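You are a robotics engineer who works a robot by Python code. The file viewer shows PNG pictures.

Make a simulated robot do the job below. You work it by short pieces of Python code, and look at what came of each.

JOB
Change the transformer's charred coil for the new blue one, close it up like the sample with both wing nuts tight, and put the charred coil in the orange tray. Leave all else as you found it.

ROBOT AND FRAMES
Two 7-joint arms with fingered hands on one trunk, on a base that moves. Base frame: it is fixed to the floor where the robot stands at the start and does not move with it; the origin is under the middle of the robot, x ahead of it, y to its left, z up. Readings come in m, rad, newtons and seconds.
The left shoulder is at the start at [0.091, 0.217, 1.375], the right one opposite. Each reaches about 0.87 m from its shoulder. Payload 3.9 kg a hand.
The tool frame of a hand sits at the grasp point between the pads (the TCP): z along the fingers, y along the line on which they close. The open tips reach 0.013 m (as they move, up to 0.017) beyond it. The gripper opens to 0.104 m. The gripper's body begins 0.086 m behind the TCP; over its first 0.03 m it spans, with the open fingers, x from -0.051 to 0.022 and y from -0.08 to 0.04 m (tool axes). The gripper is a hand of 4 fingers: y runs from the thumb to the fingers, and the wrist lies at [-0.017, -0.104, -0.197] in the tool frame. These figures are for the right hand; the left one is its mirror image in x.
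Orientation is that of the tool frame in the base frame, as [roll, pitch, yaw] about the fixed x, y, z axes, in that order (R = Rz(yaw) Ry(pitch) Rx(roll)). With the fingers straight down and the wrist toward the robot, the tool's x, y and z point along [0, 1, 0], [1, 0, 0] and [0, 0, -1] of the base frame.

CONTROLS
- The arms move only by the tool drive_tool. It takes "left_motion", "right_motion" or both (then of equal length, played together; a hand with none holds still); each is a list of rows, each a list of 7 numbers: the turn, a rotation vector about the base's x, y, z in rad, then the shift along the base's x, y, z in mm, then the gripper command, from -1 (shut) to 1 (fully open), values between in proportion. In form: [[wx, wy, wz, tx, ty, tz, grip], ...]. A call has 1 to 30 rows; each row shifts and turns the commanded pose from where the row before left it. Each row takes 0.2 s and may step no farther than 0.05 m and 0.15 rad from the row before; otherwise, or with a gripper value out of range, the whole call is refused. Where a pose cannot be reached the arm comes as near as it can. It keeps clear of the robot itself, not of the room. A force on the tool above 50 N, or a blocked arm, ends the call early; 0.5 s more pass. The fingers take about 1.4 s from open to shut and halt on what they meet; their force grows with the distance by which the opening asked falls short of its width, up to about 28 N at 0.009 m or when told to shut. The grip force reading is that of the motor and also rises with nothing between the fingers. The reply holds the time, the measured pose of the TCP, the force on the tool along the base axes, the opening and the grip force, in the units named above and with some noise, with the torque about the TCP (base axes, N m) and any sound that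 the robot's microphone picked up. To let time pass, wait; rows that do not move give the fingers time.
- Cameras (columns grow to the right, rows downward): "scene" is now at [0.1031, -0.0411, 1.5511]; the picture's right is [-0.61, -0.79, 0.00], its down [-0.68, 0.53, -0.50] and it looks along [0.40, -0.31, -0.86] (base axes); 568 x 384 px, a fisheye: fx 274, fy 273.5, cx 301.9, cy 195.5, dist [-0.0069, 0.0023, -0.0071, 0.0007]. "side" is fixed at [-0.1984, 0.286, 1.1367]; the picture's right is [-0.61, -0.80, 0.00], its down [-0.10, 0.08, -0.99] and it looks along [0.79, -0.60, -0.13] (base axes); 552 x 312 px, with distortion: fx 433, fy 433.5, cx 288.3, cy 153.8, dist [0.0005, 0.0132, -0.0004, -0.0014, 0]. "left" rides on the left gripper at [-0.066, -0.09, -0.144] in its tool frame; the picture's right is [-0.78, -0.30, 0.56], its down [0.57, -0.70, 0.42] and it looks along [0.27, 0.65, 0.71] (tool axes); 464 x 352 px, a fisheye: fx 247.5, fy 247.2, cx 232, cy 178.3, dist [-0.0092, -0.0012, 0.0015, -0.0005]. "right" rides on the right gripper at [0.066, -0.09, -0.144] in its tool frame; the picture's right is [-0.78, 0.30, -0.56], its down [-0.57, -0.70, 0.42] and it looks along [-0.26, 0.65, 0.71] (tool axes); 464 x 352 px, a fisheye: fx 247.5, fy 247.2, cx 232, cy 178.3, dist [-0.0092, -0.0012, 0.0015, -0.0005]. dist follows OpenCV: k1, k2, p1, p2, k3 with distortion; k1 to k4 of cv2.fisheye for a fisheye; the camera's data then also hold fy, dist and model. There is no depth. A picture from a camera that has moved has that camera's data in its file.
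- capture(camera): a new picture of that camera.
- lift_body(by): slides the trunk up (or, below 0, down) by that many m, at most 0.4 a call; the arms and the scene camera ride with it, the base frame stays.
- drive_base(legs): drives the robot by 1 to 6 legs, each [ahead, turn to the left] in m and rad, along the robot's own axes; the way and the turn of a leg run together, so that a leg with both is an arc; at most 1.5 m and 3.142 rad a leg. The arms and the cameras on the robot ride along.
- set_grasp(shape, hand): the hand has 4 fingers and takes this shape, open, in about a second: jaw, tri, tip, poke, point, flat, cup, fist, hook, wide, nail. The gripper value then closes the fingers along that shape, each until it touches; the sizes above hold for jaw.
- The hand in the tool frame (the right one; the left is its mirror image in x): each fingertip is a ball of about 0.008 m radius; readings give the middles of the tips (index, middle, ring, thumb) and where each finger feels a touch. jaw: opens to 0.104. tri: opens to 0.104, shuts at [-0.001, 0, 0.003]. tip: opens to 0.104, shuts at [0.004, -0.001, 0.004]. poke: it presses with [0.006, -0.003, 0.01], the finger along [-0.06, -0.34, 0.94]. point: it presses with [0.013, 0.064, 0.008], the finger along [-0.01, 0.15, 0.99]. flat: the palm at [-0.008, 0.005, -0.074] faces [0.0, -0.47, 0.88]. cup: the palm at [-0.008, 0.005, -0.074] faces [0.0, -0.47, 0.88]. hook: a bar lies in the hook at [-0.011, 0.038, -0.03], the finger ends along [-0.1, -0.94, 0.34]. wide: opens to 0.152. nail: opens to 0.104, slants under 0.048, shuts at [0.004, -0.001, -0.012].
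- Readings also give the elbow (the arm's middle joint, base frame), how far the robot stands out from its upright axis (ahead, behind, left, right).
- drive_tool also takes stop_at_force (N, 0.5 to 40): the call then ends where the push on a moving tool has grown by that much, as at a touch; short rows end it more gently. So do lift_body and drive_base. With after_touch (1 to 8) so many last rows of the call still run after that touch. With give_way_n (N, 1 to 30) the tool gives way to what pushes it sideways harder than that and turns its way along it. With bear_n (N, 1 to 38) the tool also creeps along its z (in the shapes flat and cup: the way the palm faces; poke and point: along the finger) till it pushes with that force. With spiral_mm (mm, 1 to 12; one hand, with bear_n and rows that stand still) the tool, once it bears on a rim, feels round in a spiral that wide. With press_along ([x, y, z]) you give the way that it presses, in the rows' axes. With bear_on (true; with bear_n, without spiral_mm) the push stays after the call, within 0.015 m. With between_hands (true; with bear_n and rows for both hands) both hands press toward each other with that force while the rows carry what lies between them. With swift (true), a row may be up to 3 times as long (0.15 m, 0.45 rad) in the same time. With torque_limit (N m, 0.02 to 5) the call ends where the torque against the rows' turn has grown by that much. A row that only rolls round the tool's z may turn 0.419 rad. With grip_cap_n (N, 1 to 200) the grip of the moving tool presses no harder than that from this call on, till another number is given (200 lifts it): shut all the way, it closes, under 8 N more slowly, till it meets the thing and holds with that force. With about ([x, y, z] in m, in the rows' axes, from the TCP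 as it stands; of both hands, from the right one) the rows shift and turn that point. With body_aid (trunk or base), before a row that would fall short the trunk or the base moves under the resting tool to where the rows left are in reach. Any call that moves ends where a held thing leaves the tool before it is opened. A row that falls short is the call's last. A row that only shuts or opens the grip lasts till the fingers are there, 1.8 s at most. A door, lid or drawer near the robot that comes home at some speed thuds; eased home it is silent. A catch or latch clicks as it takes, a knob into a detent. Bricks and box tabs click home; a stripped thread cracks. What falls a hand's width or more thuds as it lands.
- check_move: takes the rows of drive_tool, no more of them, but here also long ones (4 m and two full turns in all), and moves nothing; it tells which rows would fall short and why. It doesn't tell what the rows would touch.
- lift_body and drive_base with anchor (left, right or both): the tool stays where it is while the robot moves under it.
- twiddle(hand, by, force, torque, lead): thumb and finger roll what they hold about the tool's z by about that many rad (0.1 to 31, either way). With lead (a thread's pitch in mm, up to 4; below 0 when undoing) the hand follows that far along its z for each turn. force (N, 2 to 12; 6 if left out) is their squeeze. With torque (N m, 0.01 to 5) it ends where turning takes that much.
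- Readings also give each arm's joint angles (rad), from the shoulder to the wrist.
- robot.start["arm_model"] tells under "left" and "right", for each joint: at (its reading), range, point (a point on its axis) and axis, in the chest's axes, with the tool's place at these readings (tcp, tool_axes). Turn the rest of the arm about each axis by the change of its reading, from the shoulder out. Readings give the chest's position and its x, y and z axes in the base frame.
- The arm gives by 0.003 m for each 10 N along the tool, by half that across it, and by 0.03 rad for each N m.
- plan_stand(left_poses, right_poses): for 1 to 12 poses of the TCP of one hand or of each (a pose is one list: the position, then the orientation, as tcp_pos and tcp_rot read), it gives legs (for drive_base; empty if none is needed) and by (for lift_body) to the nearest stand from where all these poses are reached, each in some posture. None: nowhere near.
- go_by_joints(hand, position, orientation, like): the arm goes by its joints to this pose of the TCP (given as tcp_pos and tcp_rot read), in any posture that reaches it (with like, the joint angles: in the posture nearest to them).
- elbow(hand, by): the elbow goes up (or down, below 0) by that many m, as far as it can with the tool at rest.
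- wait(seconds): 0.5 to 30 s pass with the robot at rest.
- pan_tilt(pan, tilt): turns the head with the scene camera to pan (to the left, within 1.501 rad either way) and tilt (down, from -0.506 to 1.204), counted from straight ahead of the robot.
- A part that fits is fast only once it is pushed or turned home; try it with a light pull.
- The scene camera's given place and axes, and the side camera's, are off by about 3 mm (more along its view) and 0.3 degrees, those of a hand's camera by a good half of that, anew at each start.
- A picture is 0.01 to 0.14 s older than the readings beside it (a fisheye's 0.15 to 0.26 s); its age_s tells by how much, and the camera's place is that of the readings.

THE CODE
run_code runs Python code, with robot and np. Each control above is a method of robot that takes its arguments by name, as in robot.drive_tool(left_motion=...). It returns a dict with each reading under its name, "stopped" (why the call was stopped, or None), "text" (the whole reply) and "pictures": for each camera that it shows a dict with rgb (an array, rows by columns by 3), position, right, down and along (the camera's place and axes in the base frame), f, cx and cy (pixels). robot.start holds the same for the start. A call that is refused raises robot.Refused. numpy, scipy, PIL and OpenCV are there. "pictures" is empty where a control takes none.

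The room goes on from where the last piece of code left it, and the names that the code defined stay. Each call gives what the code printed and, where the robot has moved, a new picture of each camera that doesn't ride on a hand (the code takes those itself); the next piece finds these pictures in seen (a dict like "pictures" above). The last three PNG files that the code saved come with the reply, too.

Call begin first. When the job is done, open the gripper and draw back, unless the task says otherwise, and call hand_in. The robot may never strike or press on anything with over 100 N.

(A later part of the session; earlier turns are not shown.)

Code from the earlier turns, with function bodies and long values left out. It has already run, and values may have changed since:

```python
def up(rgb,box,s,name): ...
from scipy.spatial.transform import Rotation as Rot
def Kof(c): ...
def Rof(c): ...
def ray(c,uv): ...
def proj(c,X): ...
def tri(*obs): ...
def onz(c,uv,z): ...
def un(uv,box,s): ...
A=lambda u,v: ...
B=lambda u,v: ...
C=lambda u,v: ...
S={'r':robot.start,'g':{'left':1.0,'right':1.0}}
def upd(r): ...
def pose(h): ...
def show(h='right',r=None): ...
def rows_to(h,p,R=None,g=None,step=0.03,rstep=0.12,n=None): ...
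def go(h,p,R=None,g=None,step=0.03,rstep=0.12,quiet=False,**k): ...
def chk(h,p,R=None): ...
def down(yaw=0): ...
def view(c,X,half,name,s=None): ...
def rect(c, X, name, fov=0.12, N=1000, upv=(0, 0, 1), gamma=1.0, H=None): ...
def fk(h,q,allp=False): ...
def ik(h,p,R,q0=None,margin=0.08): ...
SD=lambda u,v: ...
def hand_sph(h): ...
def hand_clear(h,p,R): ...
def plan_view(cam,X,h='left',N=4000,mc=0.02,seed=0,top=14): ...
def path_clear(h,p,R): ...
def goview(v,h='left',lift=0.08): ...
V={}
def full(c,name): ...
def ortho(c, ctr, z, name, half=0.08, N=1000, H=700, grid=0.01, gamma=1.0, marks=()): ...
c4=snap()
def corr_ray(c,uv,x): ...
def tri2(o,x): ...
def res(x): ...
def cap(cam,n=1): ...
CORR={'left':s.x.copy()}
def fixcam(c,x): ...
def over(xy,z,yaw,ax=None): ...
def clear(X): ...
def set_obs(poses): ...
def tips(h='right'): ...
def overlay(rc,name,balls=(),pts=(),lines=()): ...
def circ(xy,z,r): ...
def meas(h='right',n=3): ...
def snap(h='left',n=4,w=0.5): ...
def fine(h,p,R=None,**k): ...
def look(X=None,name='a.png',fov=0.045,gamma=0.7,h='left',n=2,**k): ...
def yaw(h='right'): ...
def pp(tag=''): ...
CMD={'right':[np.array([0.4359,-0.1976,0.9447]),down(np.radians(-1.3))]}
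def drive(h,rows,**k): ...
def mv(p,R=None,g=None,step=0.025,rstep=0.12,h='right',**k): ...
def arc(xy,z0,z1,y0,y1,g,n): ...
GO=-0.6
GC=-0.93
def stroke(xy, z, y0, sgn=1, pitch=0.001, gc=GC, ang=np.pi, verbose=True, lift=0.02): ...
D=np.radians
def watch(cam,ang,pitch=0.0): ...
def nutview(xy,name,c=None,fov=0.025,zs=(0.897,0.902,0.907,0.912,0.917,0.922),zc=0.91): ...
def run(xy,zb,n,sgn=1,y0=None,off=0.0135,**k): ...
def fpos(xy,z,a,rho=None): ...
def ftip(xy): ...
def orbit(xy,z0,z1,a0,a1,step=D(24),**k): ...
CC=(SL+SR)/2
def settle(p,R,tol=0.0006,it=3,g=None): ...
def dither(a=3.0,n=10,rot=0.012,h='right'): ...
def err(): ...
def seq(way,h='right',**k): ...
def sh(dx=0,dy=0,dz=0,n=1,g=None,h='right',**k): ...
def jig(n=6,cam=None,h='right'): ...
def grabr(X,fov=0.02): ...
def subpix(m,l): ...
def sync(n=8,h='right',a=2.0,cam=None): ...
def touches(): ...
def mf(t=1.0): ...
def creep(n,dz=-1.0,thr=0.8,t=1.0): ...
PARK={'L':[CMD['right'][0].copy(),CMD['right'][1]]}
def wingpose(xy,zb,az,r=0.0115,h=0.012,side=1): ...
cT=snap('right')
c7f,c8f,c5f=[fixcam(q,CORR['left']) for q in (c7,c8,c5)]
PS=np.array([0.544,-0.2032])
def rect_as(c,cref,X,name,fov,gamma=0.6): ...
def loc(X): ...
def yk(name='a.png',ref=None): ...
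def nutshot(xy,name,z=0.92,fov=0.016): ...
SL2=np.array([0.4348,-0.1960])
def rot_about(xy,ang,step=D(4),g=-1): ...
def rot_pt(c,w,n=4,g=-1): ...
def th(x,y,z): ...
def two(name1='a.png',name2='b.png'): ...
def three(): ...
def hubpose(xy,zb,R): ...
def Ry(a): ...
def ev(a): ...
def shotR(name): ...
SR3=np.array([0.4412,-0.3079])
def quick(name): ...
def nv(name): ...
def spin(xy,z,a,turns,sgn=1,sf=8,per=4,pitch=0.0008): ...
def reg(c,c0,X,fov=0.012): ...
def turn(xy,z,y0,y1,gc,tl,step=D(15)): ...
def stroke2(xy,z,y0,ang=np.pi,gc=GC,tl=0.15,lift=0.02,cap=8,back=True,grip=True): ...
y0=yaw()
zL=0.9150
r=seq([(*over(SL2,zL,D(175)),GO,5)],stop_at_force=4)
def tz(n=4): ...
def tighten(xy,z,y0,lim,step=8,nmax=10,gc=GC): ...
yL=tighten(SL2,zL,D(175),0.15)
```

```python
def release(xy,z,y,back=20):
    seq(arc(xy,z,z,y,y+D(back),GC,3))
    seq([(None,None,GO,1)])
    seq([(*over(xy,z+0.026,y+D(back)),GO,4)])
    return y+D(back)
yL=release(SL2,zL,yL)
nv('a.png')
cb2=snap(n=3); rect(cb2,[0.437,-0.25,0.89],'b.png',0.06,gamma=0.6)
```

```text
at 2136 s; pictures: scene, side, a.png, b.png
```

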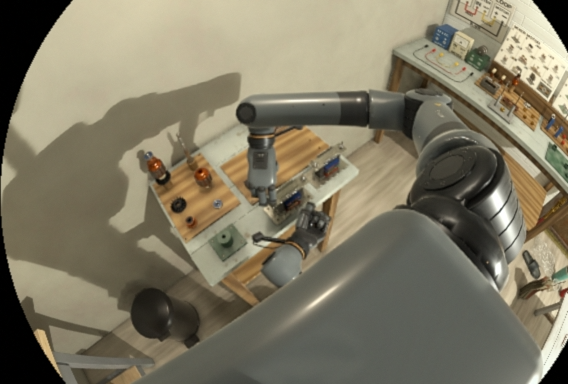

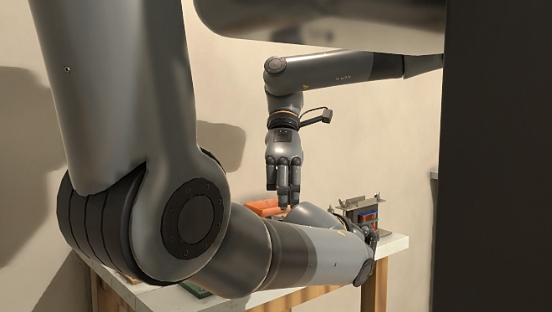

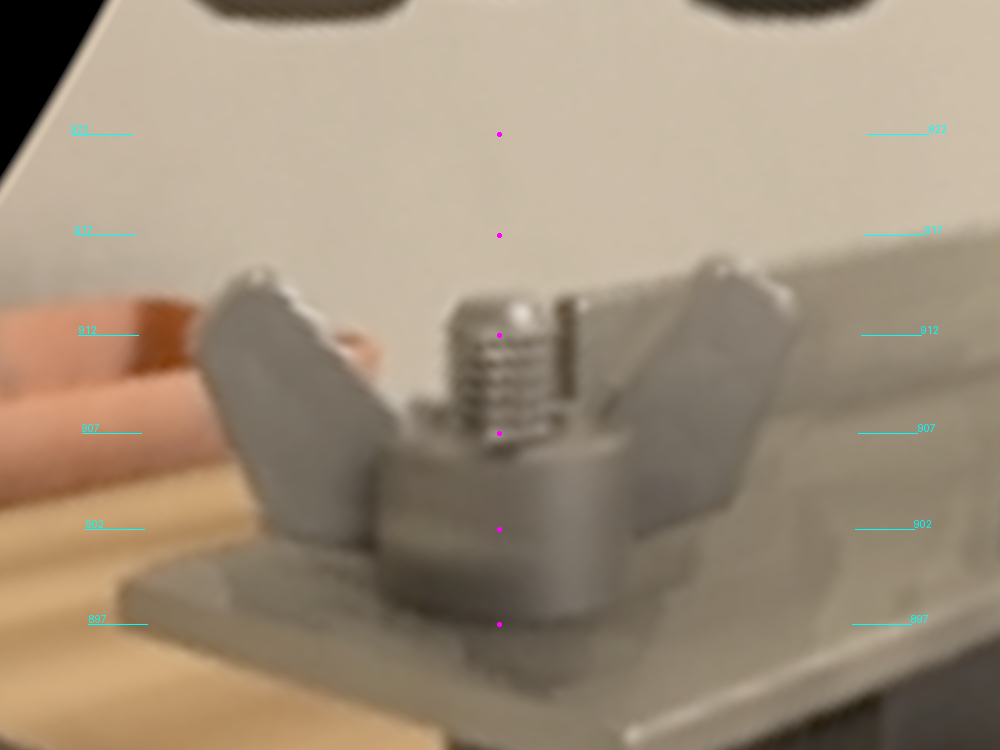

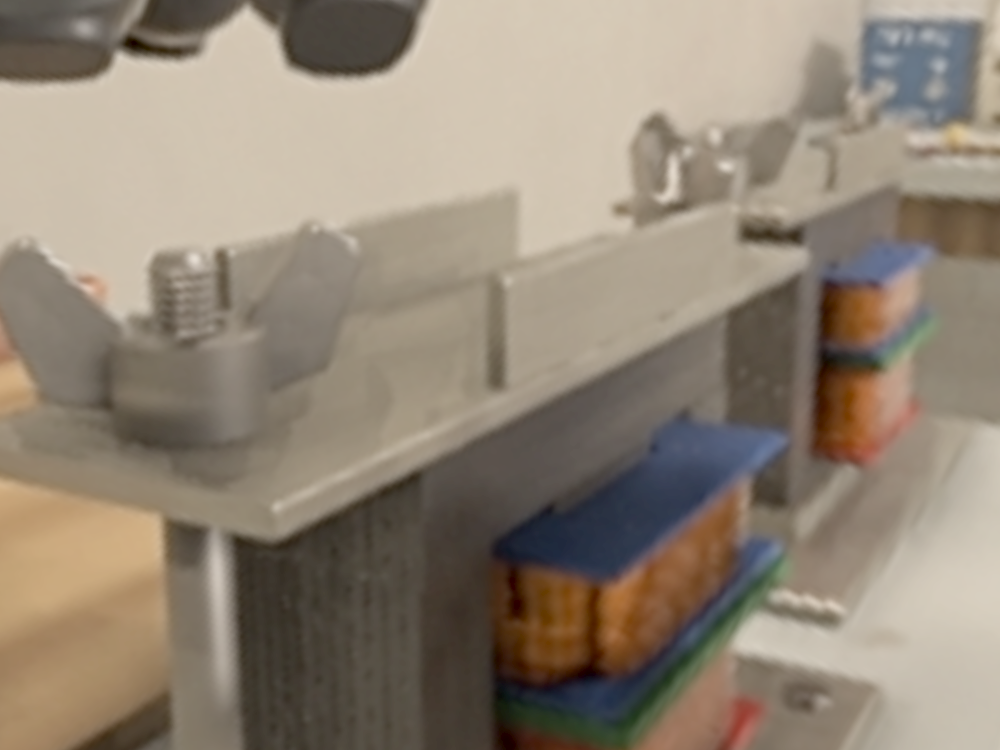

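```python
mv(*over(SL2,0.945,yL),g=GO,step=0.01)
mv(*over(SR3,0.945,D(55)),g=GO,step=0.015,rstep=0.13)
print(sync(6)); print(S['r']['right_elbow'])
zR=0.9145
mv(*over(SR3,zR+0.02,D(55)),g=GO,step=0.006)
r=seq([(*over(SR3,zR,D(55)),GO,5)],stop_at_force=4); pp(r['stopped'])
seq([(None,None,-1,1)],grip_cap_n=13); print(tz()); pp(); print(S['r']['right_fingertips'],touches())
yR=tighten(SR3,zR,D(55),0.22,gc=-1,nmax=9)
shotR('a.png')
```

```text
(array([-0.13, -0.43,  0.28]), array([0.74, 0.63, 0.64]), array([3.4, 7.2, 4.5]))
[0.113, -0.5094, 1.3229]
None [ 438.5 -308.5  914.8] yaw 55.2 tilt [ 2. -2.] F [-1.1  0.4  1.1] Tz 0.05 gap 0.0226 gf 0.1 chest z 1.3471
(np.float64(0.004999999999999999), array([1.8375, 1.5425, 2.6675]))
 [ 441.3 -307.5  916.1] yaw 55.2 tilt [ 1. -5.] F [1.7 1.5 2.8] Tz 0.01 gap 0.0026 gf 12.5 chest z 1.3471
[[0.0068, 0.0074, 0.0041], [-0.0115, 0.0066, 0.0036], [-0.0301, -0.0041, -0.0636], [-0.0001, -0.0088, 0.002]] [array([0.0081, 0.0012, 0.0044]), array([-0.007 ,  0.0033,  0.0099]), None, array([-0.0013, -0.0028,  0.0041])]
yaw 47 Tz 0.035 [2.2 2.6 2.9] gf 13.6 [[7.4, 5.6], [-10.5, 6.6], [-0.1, -8.8]] [True, True, False, True] []
yaw 39 Tz 0.098 [2.4 1.6 2.8] gf 12.8 [[7.1, 4.8], [-10.8, 7.9], [-0.2, -8.1]] [True, True, False, True] []
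yaw 31 Tz 0.145 [1.7 3.4 2.4] gf 12.8 [[7.7, 5.1], [-11.1, 8.5], [-0.2, -8.1]] [True, True, False, True] []
yaw 24 Tz 0.180 [2.7 4.1 2.1] gf 13.4 [[7.5, 2.9], [-11.2, 8.3], [-0.8, -9.4]] [True, True, False, True] []
yaw 16 Tz 0.213 [3.9 3.  2.4] gf 13.2 [[7.5, 2.9], [-11.2, 8.3], [-0.2, -7.9]] [True, True, False, True] []
yaw 7 Tz 0.220 [4.6 3.1 2.1] gf 13.1 [[7.4, 2.7], [-12.1, 9.3], [-0.2, -7.9]] [True, True, False, True] []
yaw -0 Tz 0.268 [4.6 2.9 2.7] gf 12.6 [[7.4, 2.7], [-12.1, 9.3], [-0.2, -7.9]] [True, True, False, True] []
at 2175 s; pictures: scene, side, a.png
```

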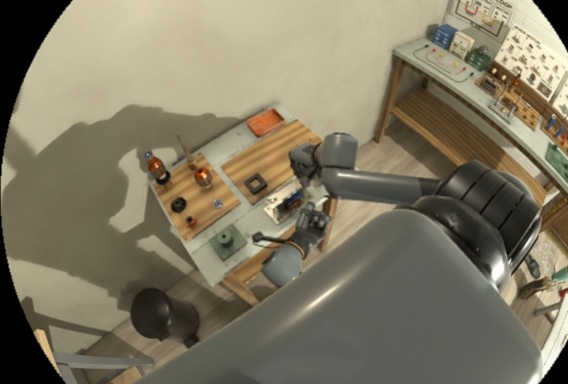

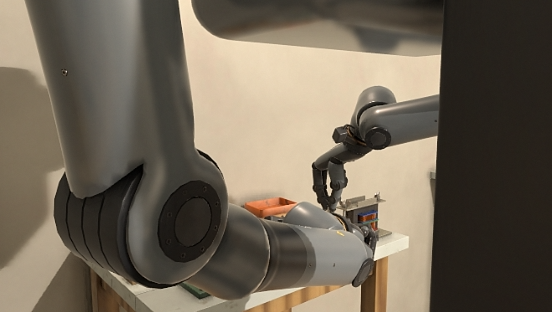

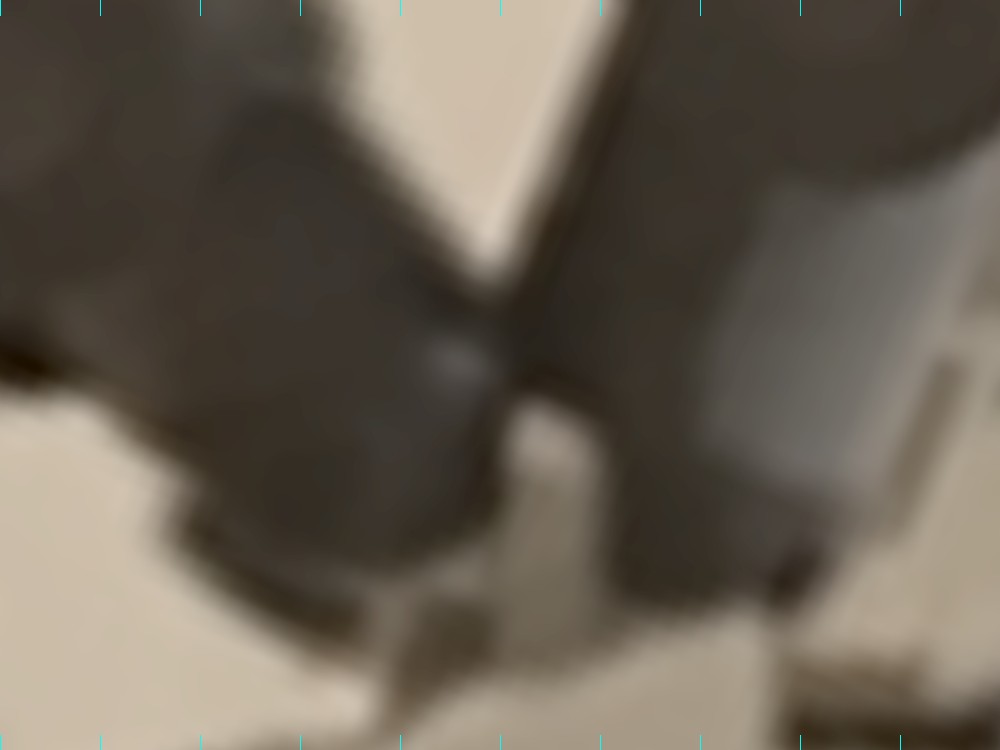

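```python
def release(xy,z,y,back=20,gc=-1):
    seq(arc(xy,z,z,y,y+D(back),gc,3))
    seq([(None,None,GO,1)])
    seq([(*over(xy,z+0.026,y+D(back)),GO,4)])
    return y+D(back)
yR=release(SR3,zR,yR)
shotR('a.png')
ortho(c5f,(0.438,-0.252),0.914,'b.png',half=0.085,gamma=0.8,marks=[SL2,SR3])
ortho(fixcam(c4,CORR['left']),(0.445,-0.33),0.914,'c.png',half=0.16,gamma=0.8,grid=0.02,marks=[SL2,SR3])
```

```text
at 2183 s; pictures: scene, side, a.png, b.png, c.png
```

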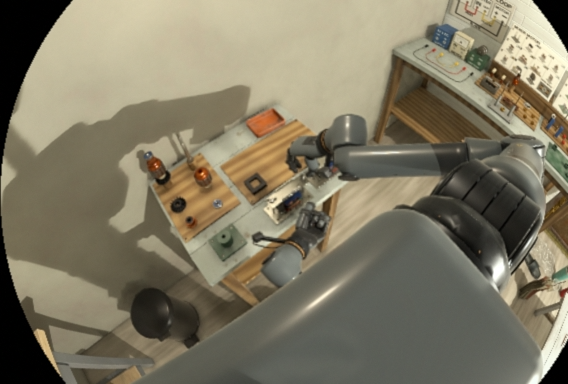

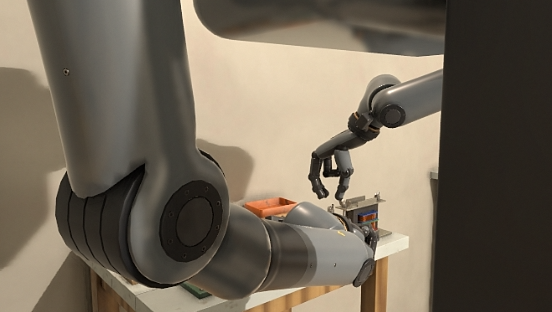

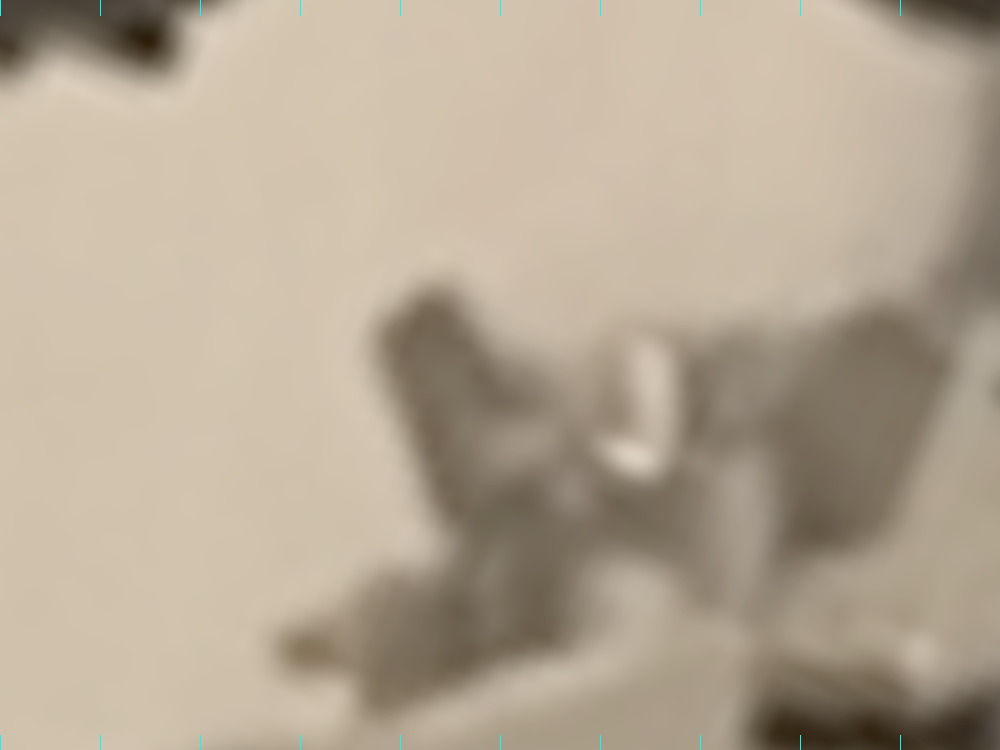

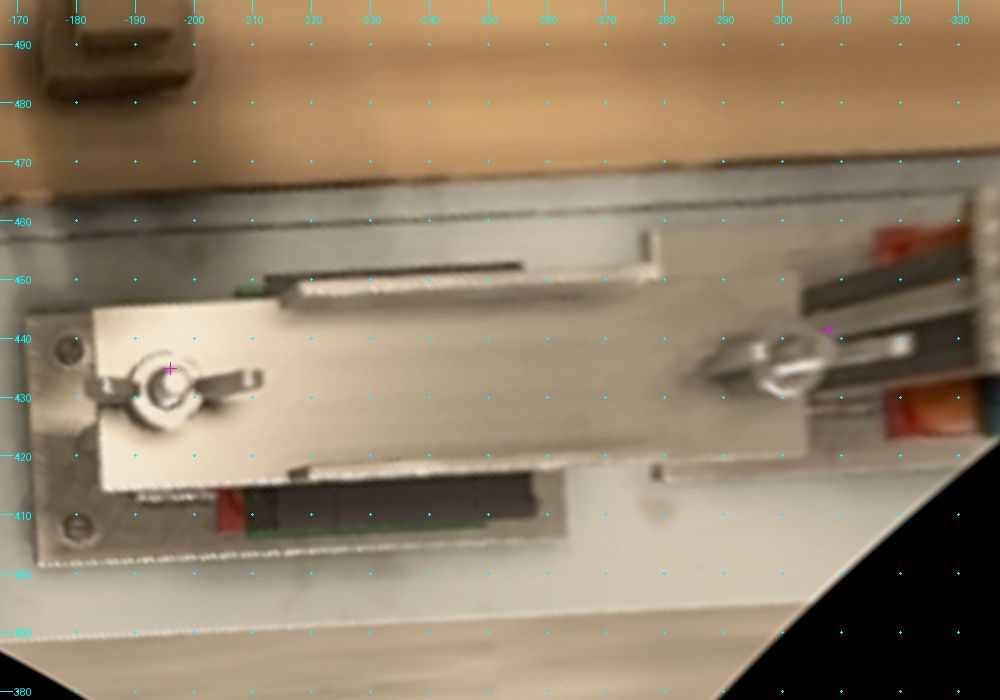

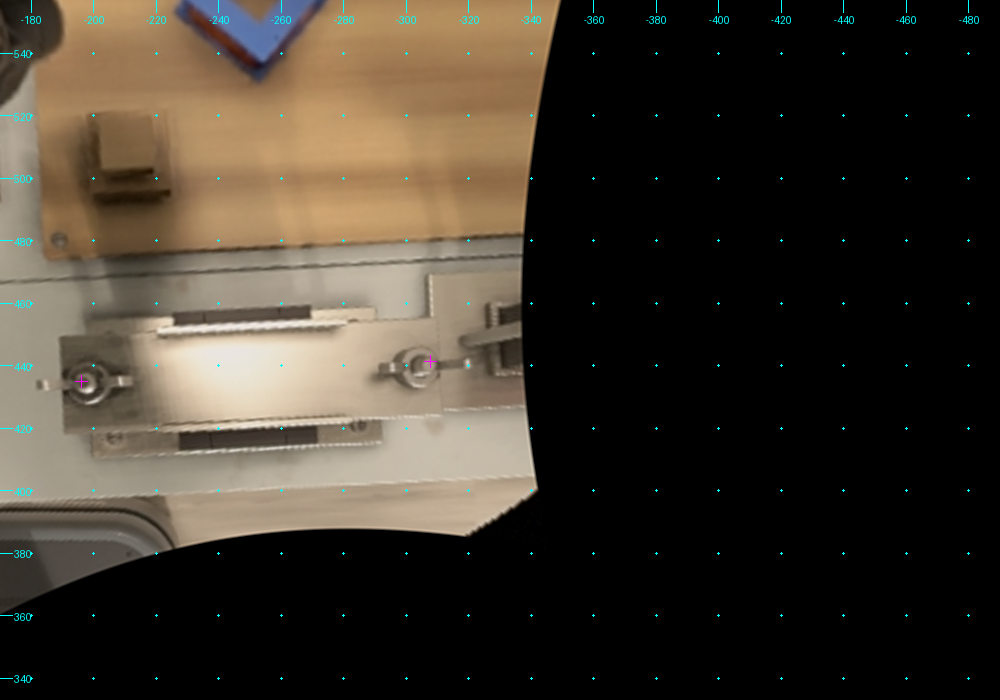

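```python
STD=set(l.split(':')[0] for l in S['r']['text'].split('\n'))
def extra(r): return [l for l in r['text'].split('\n') if l.split(':')[0] not in STD and 'touch' not in l and 'mean force' not in l]
def tighten(xy,z,y0,lim,step=8,nmax=10,gc=GC):
    y=y0
    for i in range(nmax):
        r=seq(arc(xy,z,z,y,y-D(step),gc,2),torque_limit=0.25); y-=D(step)
        t,f=tz(); print('yaw %.0f Tz %.3f'%(np.degrees(yaw()),t),f.round(1),'gf',S['r']['right_gripper_force'],np.round(np.array(S['r']['right_fingertips'])[[0,1,3],:2]*1000,1).tolist(),[t_ is not None for t_ in touches()],extra(r))
        if r['stopped'] and 'left the tool' not in r['stopped']: break
        if t>lim: break
    return y
mv(*over(SR3,0.945,yR),g=GO,step=0.01)
mv(*over(SL2,0.945,D(146)),g=GO,step=0.015,rstep=0.13)
print(sync(6)); print(S['r']['right_elbow'])
zL=0.9145
mv(*over(SL2,zL+0.02,D(146)),g=GO,step=0.006)
r=seq([(*over(SL2,zL,D(146)),GO,5)],stop_at_force=4); pp(r['stopped'])
seq([(None,None,-1,1)],grip_cap_n=13); print(tz()); pp(); print(S['r']['right_fingertips'],touches())
yL=tighten(SL2,zL,D(146),0.25,gc=-1,nmax=9)
yL=release(SL2,zL,yL)
nv('a.png')
```

```text
(array([0.23, 0.03, 0.08]), array([0.64, 0.4 , 0.68]), array([ 6. ,  1.4, -3.5]))
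[0.2472, -0.4302, 1.2331]
None [ 435.5 -198.6  914.2] yaw 146.3 tilt [ 4. -0.] F [-1.1 -0.2  0.2] Tz 0.03 gap 0.0208 gf 0.0 chest z 1.353
(np.float64(0.035), array([-0.9175, -0.86  ,  2.845 ]))
 [ 434.2 -197.7  914.2] yaw 146.4 tilt [ 6. -1.] F [-1.2 -1.4  2.9] Tz 0.05 gap 0.0018 gf 13.1 chest z 1.3513
[[0.0066, 0.0065, 0.0028], [-0.0106, 0.0066, 0.0039], [-0.0293, -0.0037, -0.0629], [0.0, -0.0072, 0.0025]] [array([0.0067, 0.0009, 0.005 ]), array([-0.0107,  0.0025,  0.0046]), None, array([-0.0013, -0.0043,  0.0038])]
yaw 138 Tz 0.092 [-1.5 -1.8  3.1] gf 13.5 [[7.0, 4.8], [-10.5, 7.9], [-1.7, -9.5]] [True, True, False, True] ["right joints allow a turn about the tool's z of: [4.189, -2.618]"]
yaw 131 Tz 0.133 [-2.6 -1.   2.4] gf 12.9 [[7.2, 4.3], [-11.0, 7.8], [0.9, -9.0]] [True, True, False, True] ["right joints allow a turn about the tool's z of: [4.014, -2.094]"]
yaw 123 Tz 0.158 [-2.8 -0.7  3.1] gf 13.6 [[7.0, 1.5], [-11.9, 8.7], [-0.1, -9.5]] [True, True, False, True] ["right joints allow a turn about the tool's z of: [3.84, -2.269]"]
yaw 115 Tz 0.193 [-3.6  0.3  3. ] gf 13.0 [[7.3, 2.0], [-11.9, 8.7], [-0.1, -9.5]] [True, True, False, True] ["right joints allow a turn about the tool's z of: [3.665, -2.443]"]
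yaw 107 Tz 0.220 [-2.8  1.6  2.7] gf 13.1 [[7.3, 2.0], [-11.9, 8.7], [-0.1, -9.5]] [True, True, False, True] ["right joints allow a turn about the tool's z of: [3.491, -2.618]"]
yaw 99 Tz 0.230 [-2.8  1.3  2.5] gf 13.0 [[7.3, 2.0], [-11.9, 8.7], [-0.1, -9.5]] [True, True, False, True] ["right joints allow a turn about the tool's z of: [3.491, -3.316]"]
yaw 91 Tz 0.237 [-2.5  2.1  2.8] gf 13.6 [[7.3, 1.2], [-11.9, 8.7], [-0.6, -11.0]] [True, True, False, True] ["right joints allow a turn about the tool's z of: [3.316, -2.793]"]
yaw 83 Tz 0.273 [-1.4  3.   2. ] gf 12.8 [[7.1, 0.6], [-11.1, 10.0], [-0.6, -11.0]] [True, True, False, True] ["right joints allow a turn about the tool's z of: [3.142, -2.967]"]
at 2228 s; pictures: scene, side, a.png
```

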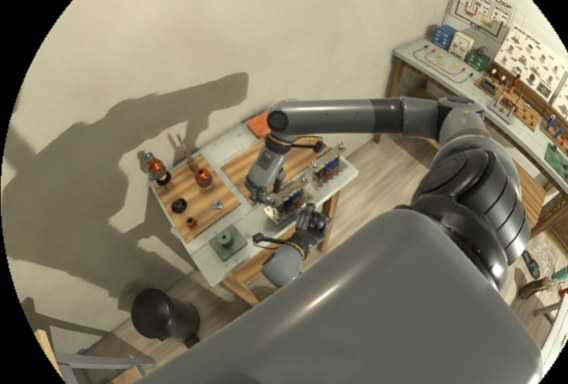

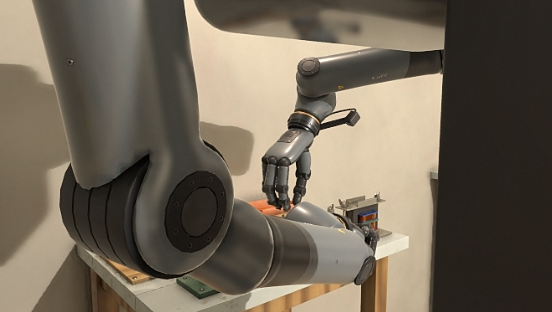

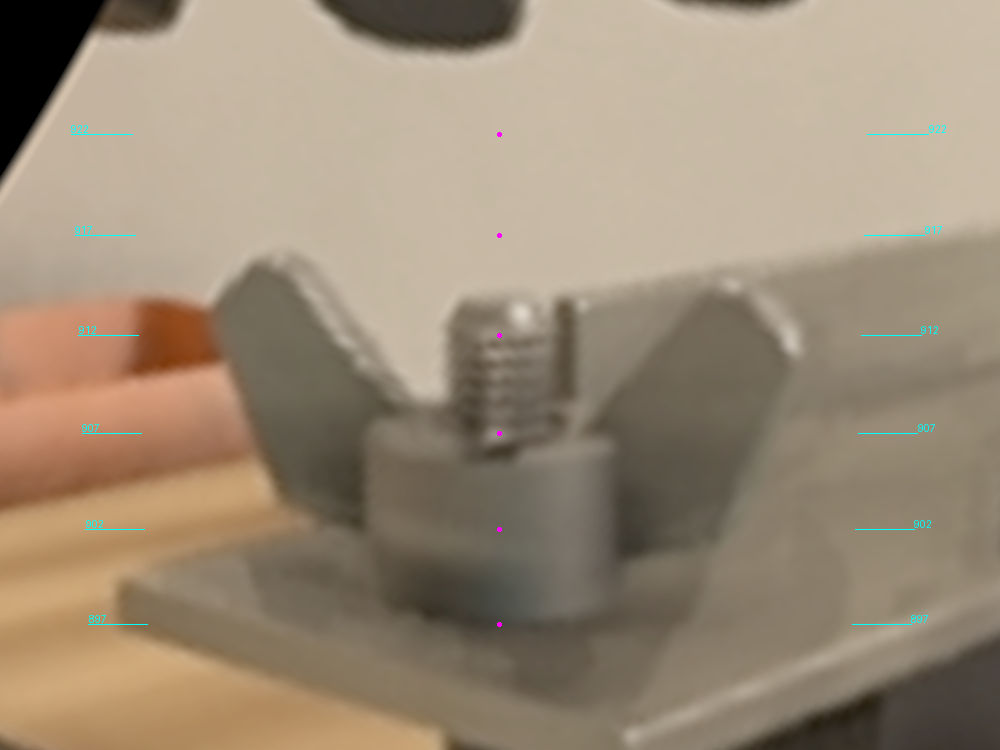

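```python
mv(CMD['right'][0]+[0,0,0.04],g=GO,step=0.015)
print('X',PARK['X'][0],PARK['X'][1].as_euler('xyz'))
for k,v in V.items():
    try: print(k,np.round(v[0],3),np.round(v[1].as_euler('xyz'),3))
    except Exception as e: print(k,type(v))
mv(*over(CC,0.985,D(3)),g=GO,step=0.02,rstep=0.12)
cbr=snap('right',n=5); ortho(cbr,CC,0.914,'a.png',half=0.09,gamma=1.0,marks=[SL2,SR3])
cb3=snap(n=5); rect(cb3,[0.437,-0.25,0.875],'b.png',0.07,gamma=0.6)
print(S['r']['right_elbow'])
```

```text
X [ 0.544  -0.2023  0.8515] [3.1412 0.0001 1.6234]
front [ 0.442 -0.213  0.976] [ 2.197 -0.924  1.5  ]
top [ 0.527 -0.157  0.944] [-2.71  -0.346  0.827]
back <class 'NoneType'>
sample <class 'NoneType'>
end [ 0.562 -0.193  0.921] [-3.064 -0.513 -0.113]
blue <class 'NoneType'>
b1 [ 0.652 -0.191  0.907] [ 3.081 -0.476  0.929]
b2 <class 'NoneType'>
b3 [ 0.621 -0.29   0.906] [ 2.918 -0.26   0.772]
o1 [ 0.519 -0.175  0.974] [ 2.583 -1.084  0.638]
o2 [ 0.53  -0.236  0.961] [ 2.454 -0.705  0.157]
o3 [ 0.499 -0.184  0.982] [ 2.331 -1.249  1.008]
w1 [ 0.315 -0.213  0.862] [-1.45   0.297  3.125]
w2 [ 0.307 -0.172  0.927] [-1.234 -0.206  2.802]
w3 [ 0.335 -0.277  0.9  ] [-1.054  0.547 -2.756]
w4 [ 0.31  -0.146  0.916] [-1.387 -0.121  2.813]
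w5 [ 0.31  -0.228  0.849] [-1.39   0.766 -3.051]
f1 <class 'NoneType'>
f2 <class 'NoneType'>
f3 <class 'NoneType'>
f4 <class 'NoneType'>
[0.0581, -0.486, 1.2225]
at 2239 s; pictures: scene, side, a.png, b.png
```

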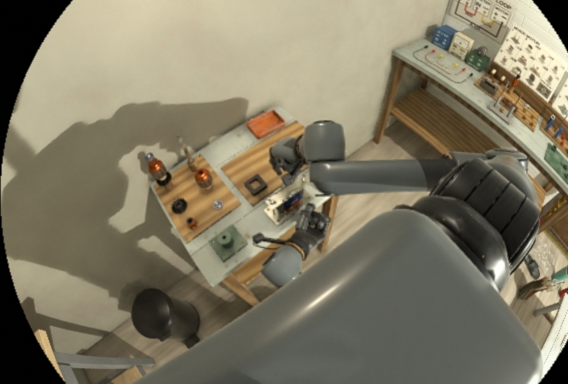

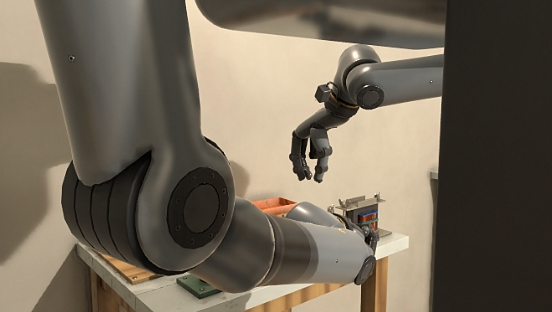

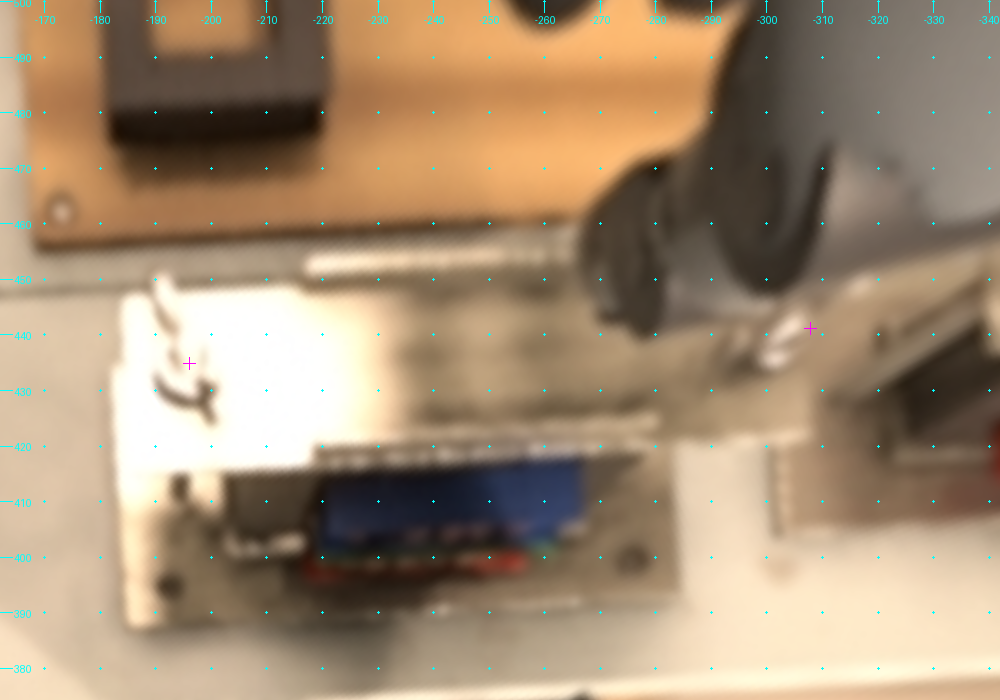

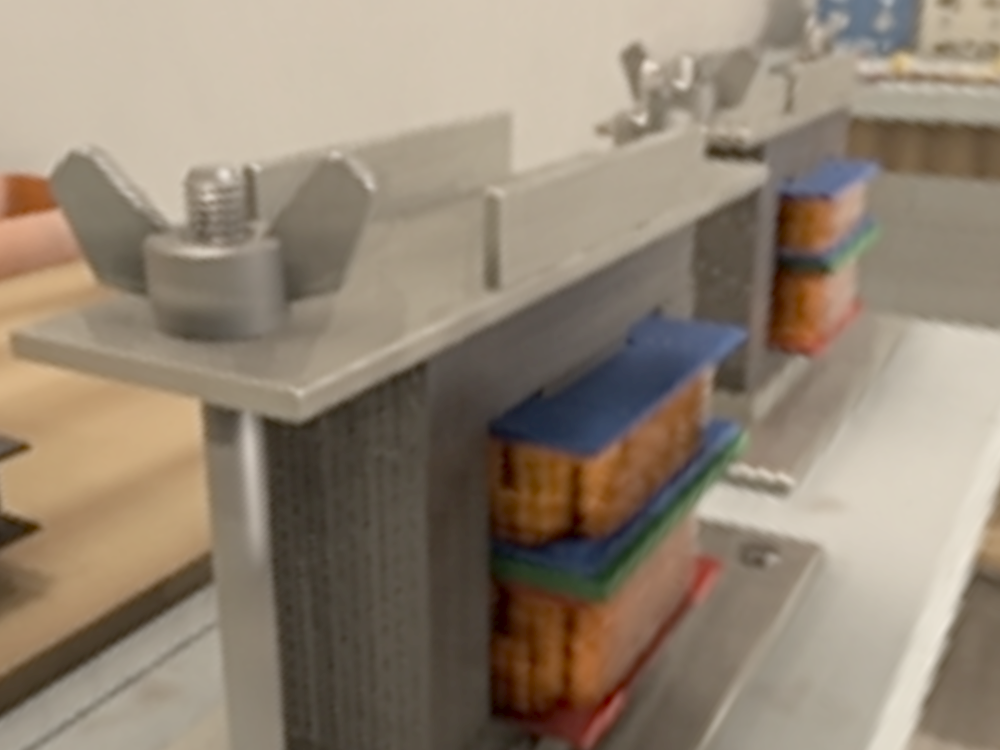

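```python
pX,RX=PARK['X']
mv([pX[0],pX[1],0.985],RX,g=0.4,step=0.02); seq([(None,None,0.4,1)])
mv(pX+[0,0,0.05],RX,0.4,step=0.015)
print(sync(6))
cbr=snap('right',n=3); ortho(cbr,PS,0.854,'a.png',half=0.07,gamma=0.8,marks=[PS])
mv(pX+[0,0,0.025],RX,0.4,step=0.01)
r=mv(pX,RX,0.4,step=0.004,stop_at_force=3); pp(r['stopped']); print(touches())
if not r['stopped']:
    seq([(None,None,-1,1)],grip_cap_n=9); seq([(None,None,-1,2)]); meas(); pp(); print(S['r']['right_fingertips'],touches())
cl=snap(n=2); rect(cl,np.r_[PS,0.85],'b.png',0.06,gamma=0.7)
```

```text
(array([-0.4 , -0.32, -0.27]), array([0.24, 0.38, 0.41]), array([-0.1,  6.2,  6.8]))
None [ 543.9 -201.3  852.4] yaw 3.0 tilt [2. 2.] F [-0.1  0.4  0. ] Tz 0.01 gap 0.0705 gf 0.0 chest z 1.3515
[None, None, None, None]
 [ 544.2 -201.3  852.2] yaw 3.0 tilt [2. 2.] F [-0.1  0.1  0.3] Tz 0.007 gap 0.049 gf 8.9 chest z 1.3515
[[ 0.0103  0.0325  0.0039]
 [-0.0111  0.0333  0.0043]
 [-0.0298 -0.0056 -0.0638]
 [ 0.     -0.0327  0.0027]] [array([0.0099, 0.0269, 0.0045]), array([-0.0105,  0.0267,  0.0042]), None, array([ 0.0005, -0.0268,  0.0027])]
at 2259 s; pictures: scene, side, a.png, b.png
```

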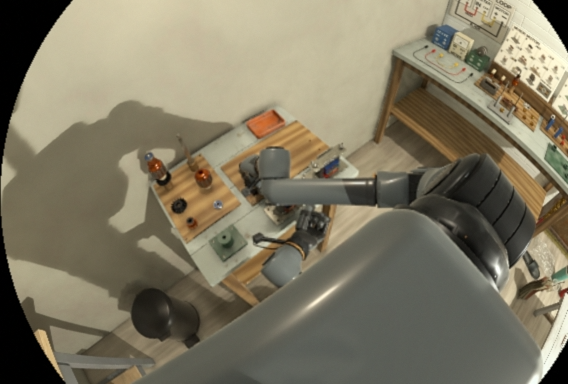

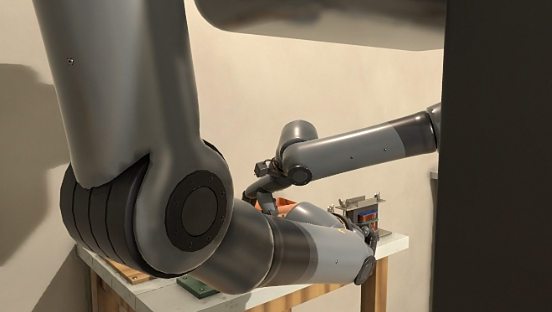

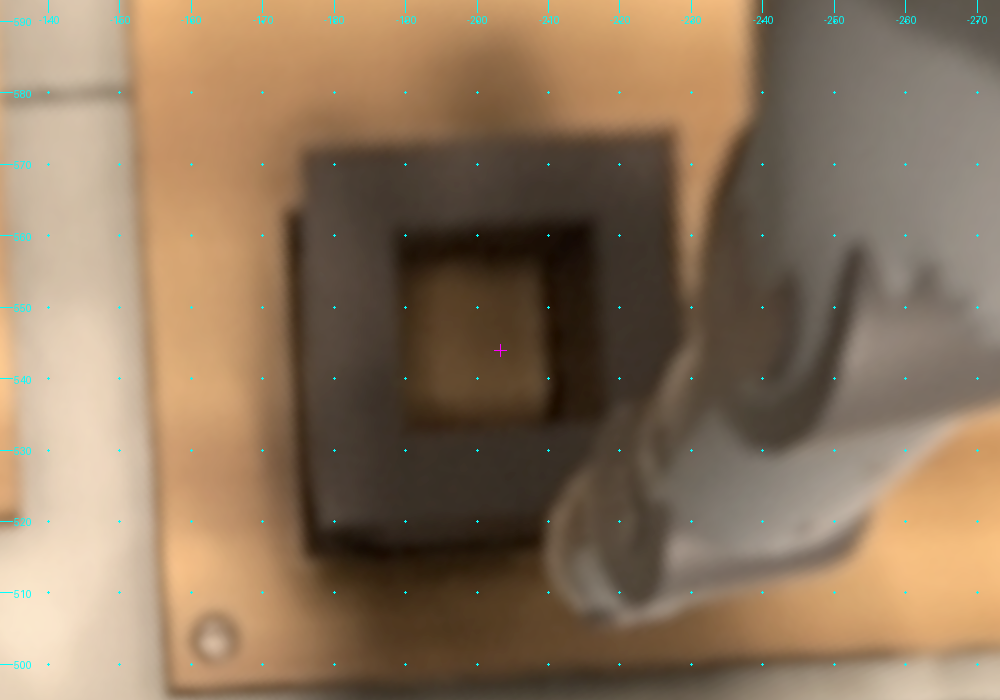

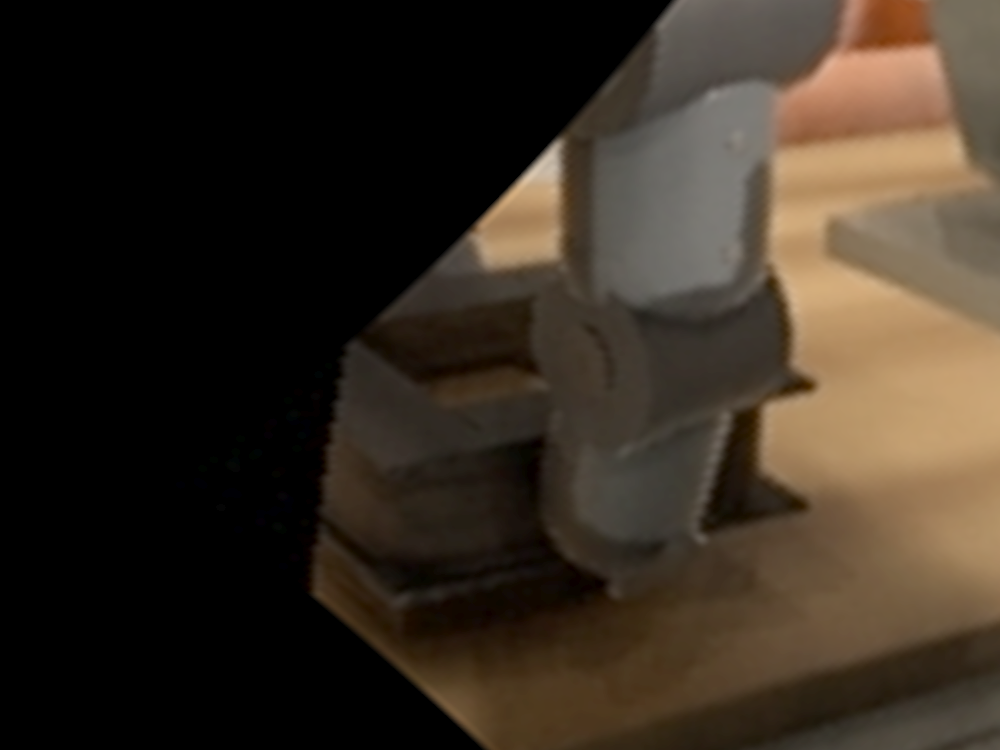

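```python
print(robot.start['left_tcp_pos'],robot.start['left_tcp_rot'],robot.start['right_tcp_pos'],robot.start['right_tcp_rot'])
pl,Rl=pose('left')
r=go('left',pl+[-0.03,0.06,0.01],Rl,g=1,step=0.012,stop_at_force=6); print(r['stopped'])
r=go('left',V['w2'][0],V['w2'][1],g=1,step=0.015,rstep=0.08,stop_at_force=6); print(r['stopped'])
r=go('left',V['w2'][0]+[0.0,0.10,0.10],V['w2'][1],g=1,step=0.02,stop_at_force=6); print(r['stopped'])
pp()
TR=np.array([0.758,-0.382])
for yw in (93,-87,-60,60):
    Rr=down(D(yw))
    ps=[list(np.r_[TR,z])+list(Rr.as_euler('xyz')) for z in (0.90,0.835)]
    print(yw,robot.plan_stand(right_poses=[[float(x) for x in q] for q in ps])['text'])
```

```text
[0.5999, -0.0031, 1.1729] [-3.141, 0.001, 1.57] [0.2876, -0.4427, 1.0364] [-3.14, -0.001, 1.57]
t 2262.4 stop None pos [ 0.3229 -0.2371  0.9178] rot [-1.233 -0.204 -2.752] F [-0.4, 0.2, 0.0] T [0.0, 0.02, -0.03] gap 0.0001 gf 0.3
   > right_touch: [[0.0093, 0.0275, 0.0035], [-0.0106, 0.0271, 0.0045], -, [0.0006, -0.0273, 0.0034]]
   > left joints allow a turn about the tool's z of: [0.349, -1.571]
None
t 2265.6 stop None pos [ 0.3059 -0.1731  0.9275] rot [-1.234 -0.208  2.803] F [-0.3, 0.7, -0.7] T [-0.03, 0.0, 0.0] gap 0.0001 gf 0.1
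   > right_touch: [[0.0099, 0.0274, 0.0044], [-0.0113, 0.0275, 0.0036], -, [0.0004, -0.0266, 0.0032]]
   > left joints allow a turn about the tool's z of: [0.873, -1.222]
None
t 2271.7 stop None pos [ 0.3085 -0.0712  1.0277] rot [-1.233 -0.208  2.803] F [0.5, -0.2, 0.6] T [-0.04, -0.03, 0.01] gap 0.0001 gf 0.1
   > right_touch: [[0.0101, 0.0274, 0.0043], [-0.0114, 0.0266, 0.0044], -, [0.0004, -0.0272, 0.0023]]
   > left joints allow a turn about the tool's z of: [1.222, -6.109]
None
 [ 544.  -201.3  852.1] yaw 3.0 tilt [2. 2.] F [ 0.8  0.4 -0.1] Tz 0.03 gap 0.049 gf 8.8 chest z 1.3516
93 legs: [[0.0, -0.983], [0.2704, 0.0], [0.0, 1.244]]
by: -0.2
-87 legs: [[0.15, 0.0], [0.0, 0.262]]
by: -0.1
-60 legs: [[0.0, -0.464], [0.1677, 0.0], [0.0, 0.464]]
by: -0.1
60 legs: [[0.0, -0.785], [0.2121, 0.0], [0.0, 0.785]]
by: -0.2
at 2272 s; pictures: scene, side
```

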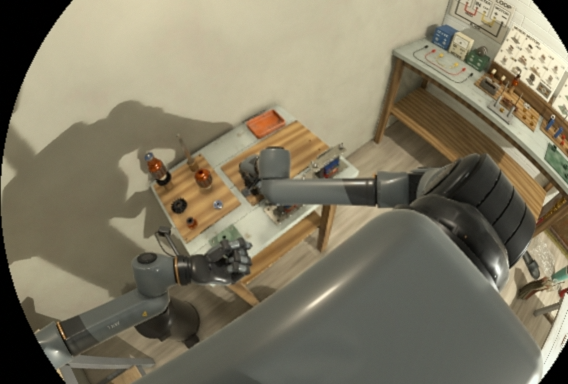

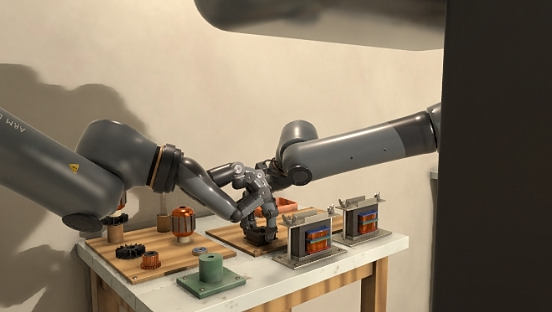

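```python
print(S['r']['left_elbow'],S['r']['left_joint angles'])
cs=robot.capture(camera='scene')['pictures']['scene']
ortho(cs,(0.6,-0.2),0.0,'a.png',half=1.0,grid=0.1,gamma=0.8)
ortho(cT,(0.76,-0.38),0.845,'b.png',half=0.13,grid=0.02,gamma=0.8)
def okpose(p,R):
    rows=rows_to('right',p,R,step=0.04,rstep=0.14)
    if len(rows)>30: rows=rows_to('right',p,R,n=30)
    return robot.check_move(right_motion=[[float(x) for x in q] for q in rows])['text']
def tiltR(yw,t): return Rot.from_euler('z',D(3))*Rot.from_euler('y',-D(t))*down(D(yw-3))
for yw in (93,-87):
  for t in (0,12):
    for d,h in ((0.0,0.25),(0.1,0.15),(0.1,0.25)):
        print(yw,t,d,h,okpose(np.r_[TR[0]-d,TR[1],0.835+h],tiltR(yw,t))[:260].replace('\n',' | '))
```

```text
[0.2683, 0.417, 1.2419] [0.843, 0.951, -1.74, 1.857, -0.283, 0.63, -2.068]
93 0 0.0 0.25 right hand would fall short: row 9, 10, 11, 12 (row 9: the arm is stretched; short by 0.009 m and 0.035 rad; no clear posture reaches the last pose from here; it does with the base 0.2 m ahead and 0.0 to the left; with body_aid the robot looks for a place from
93 0 0.1 0.15 right hand would fall short: row 11, 12 (row 11: the arm is stretched; short by 0.008 m and 0.052 rad; no clear posture reaches the last pose from here; it does with the base 0.1 m ahead and 0.0 to the left; it does with the tool turned by [0.035, -0.524, 0.0]
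93 0 0.1 0.25 right hand would fall short: row 12 (row 12: the arm is stretched; short by 0.012 m and 0.052 rad; no clear posture reaches the last pose from here; it does with the base 0.1 m ahead and 0.0 to the left; it does with the tool turned by [0.035, -0.524, 0.0] rad
93 12 0.0 0.25 right hand would fall short: row 10, 11, 12 (row 10: the arm is stretched; short by 0.008 m and 0.035 rad; no clear posture reaches the last pose from here; it does with the base 0.2 m ahead and 0.0 to the left; with body_aid the robot looks for a place from w
93 12 0.1 0.15 every row is in reach | right fingertips at the last pose, as now bent (base frame): [[0.648, -0.351, 0.979], [0.668, -0.35, 0.983], [0.675, -0.386, 1.054], [0.66, -0.416, 0.983]]
93 12 0.1 0.25 every row is in reach | right fingertips at the last pose, as now bent (base frame): [[0.648, -0.351, 1.078], [0.668, -0.35, 1.083], [0.675, -0.386, 1.153], [0.66, -0.416, 1.082]]
-87 0 0.0 0.25 right hand would fall short: row 12 (row 12: the arm is stretched; short by 0.016 m and 0.07 rad; no clear posture reaches the last pose from here; it does with the base 0.1 m ahead and 0.0 to the left; it does with the tool turned by [0.384, -0.349, 0.0] rad 
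-87 0 0.1 0.15 every row is in reach | right fingertips at the last pose, as now bent (base frame): [[0.67, -0.416, 0.981], [0.649, -0.417, 0.981], [0.628, -0.381, 1.049], [0.657, -0.35, 0.983]]
-87 0 0.1 0.25 every row is in reach | right fingertips at the last pose, as now bent (base frame): [[0.67, -0.416, 1.08], [0.649, -0.417, 1.08], [0.628, -0.381, 1.148], [0.657, -0.35, 1.082]]
-87 12 0.0 0.25 every row is in reach | right fingertips at the last pose, as now bent (base frame): [[0.77, -0.416, 1.083], [0.75, -0.417, 1.078], [0.715, -0.381, 1.141], [0.757, -0.35, 1.082]]
-87 12 0.1 0.15 every row is in reach | right fingertips at the last pose, as now bent (base frame): [[0.671, -0.416, 0.983], [0.65, -0.417, 0.979], [0.616, -0.381, 1.041], [0.657, -0.35, 0.983]]
-87 12 0.1 0.25 every row is in reach | right fingertips at the last pose, as now bent (base frame): [[0.671, -0.416, 1.083], [0.65, -0.417, 1.078], [0.616, -0.381, 1.141], [0.657, -0.35, 1.082]]
at 2272 s; pictures: scene, side, a.png, b.png
```

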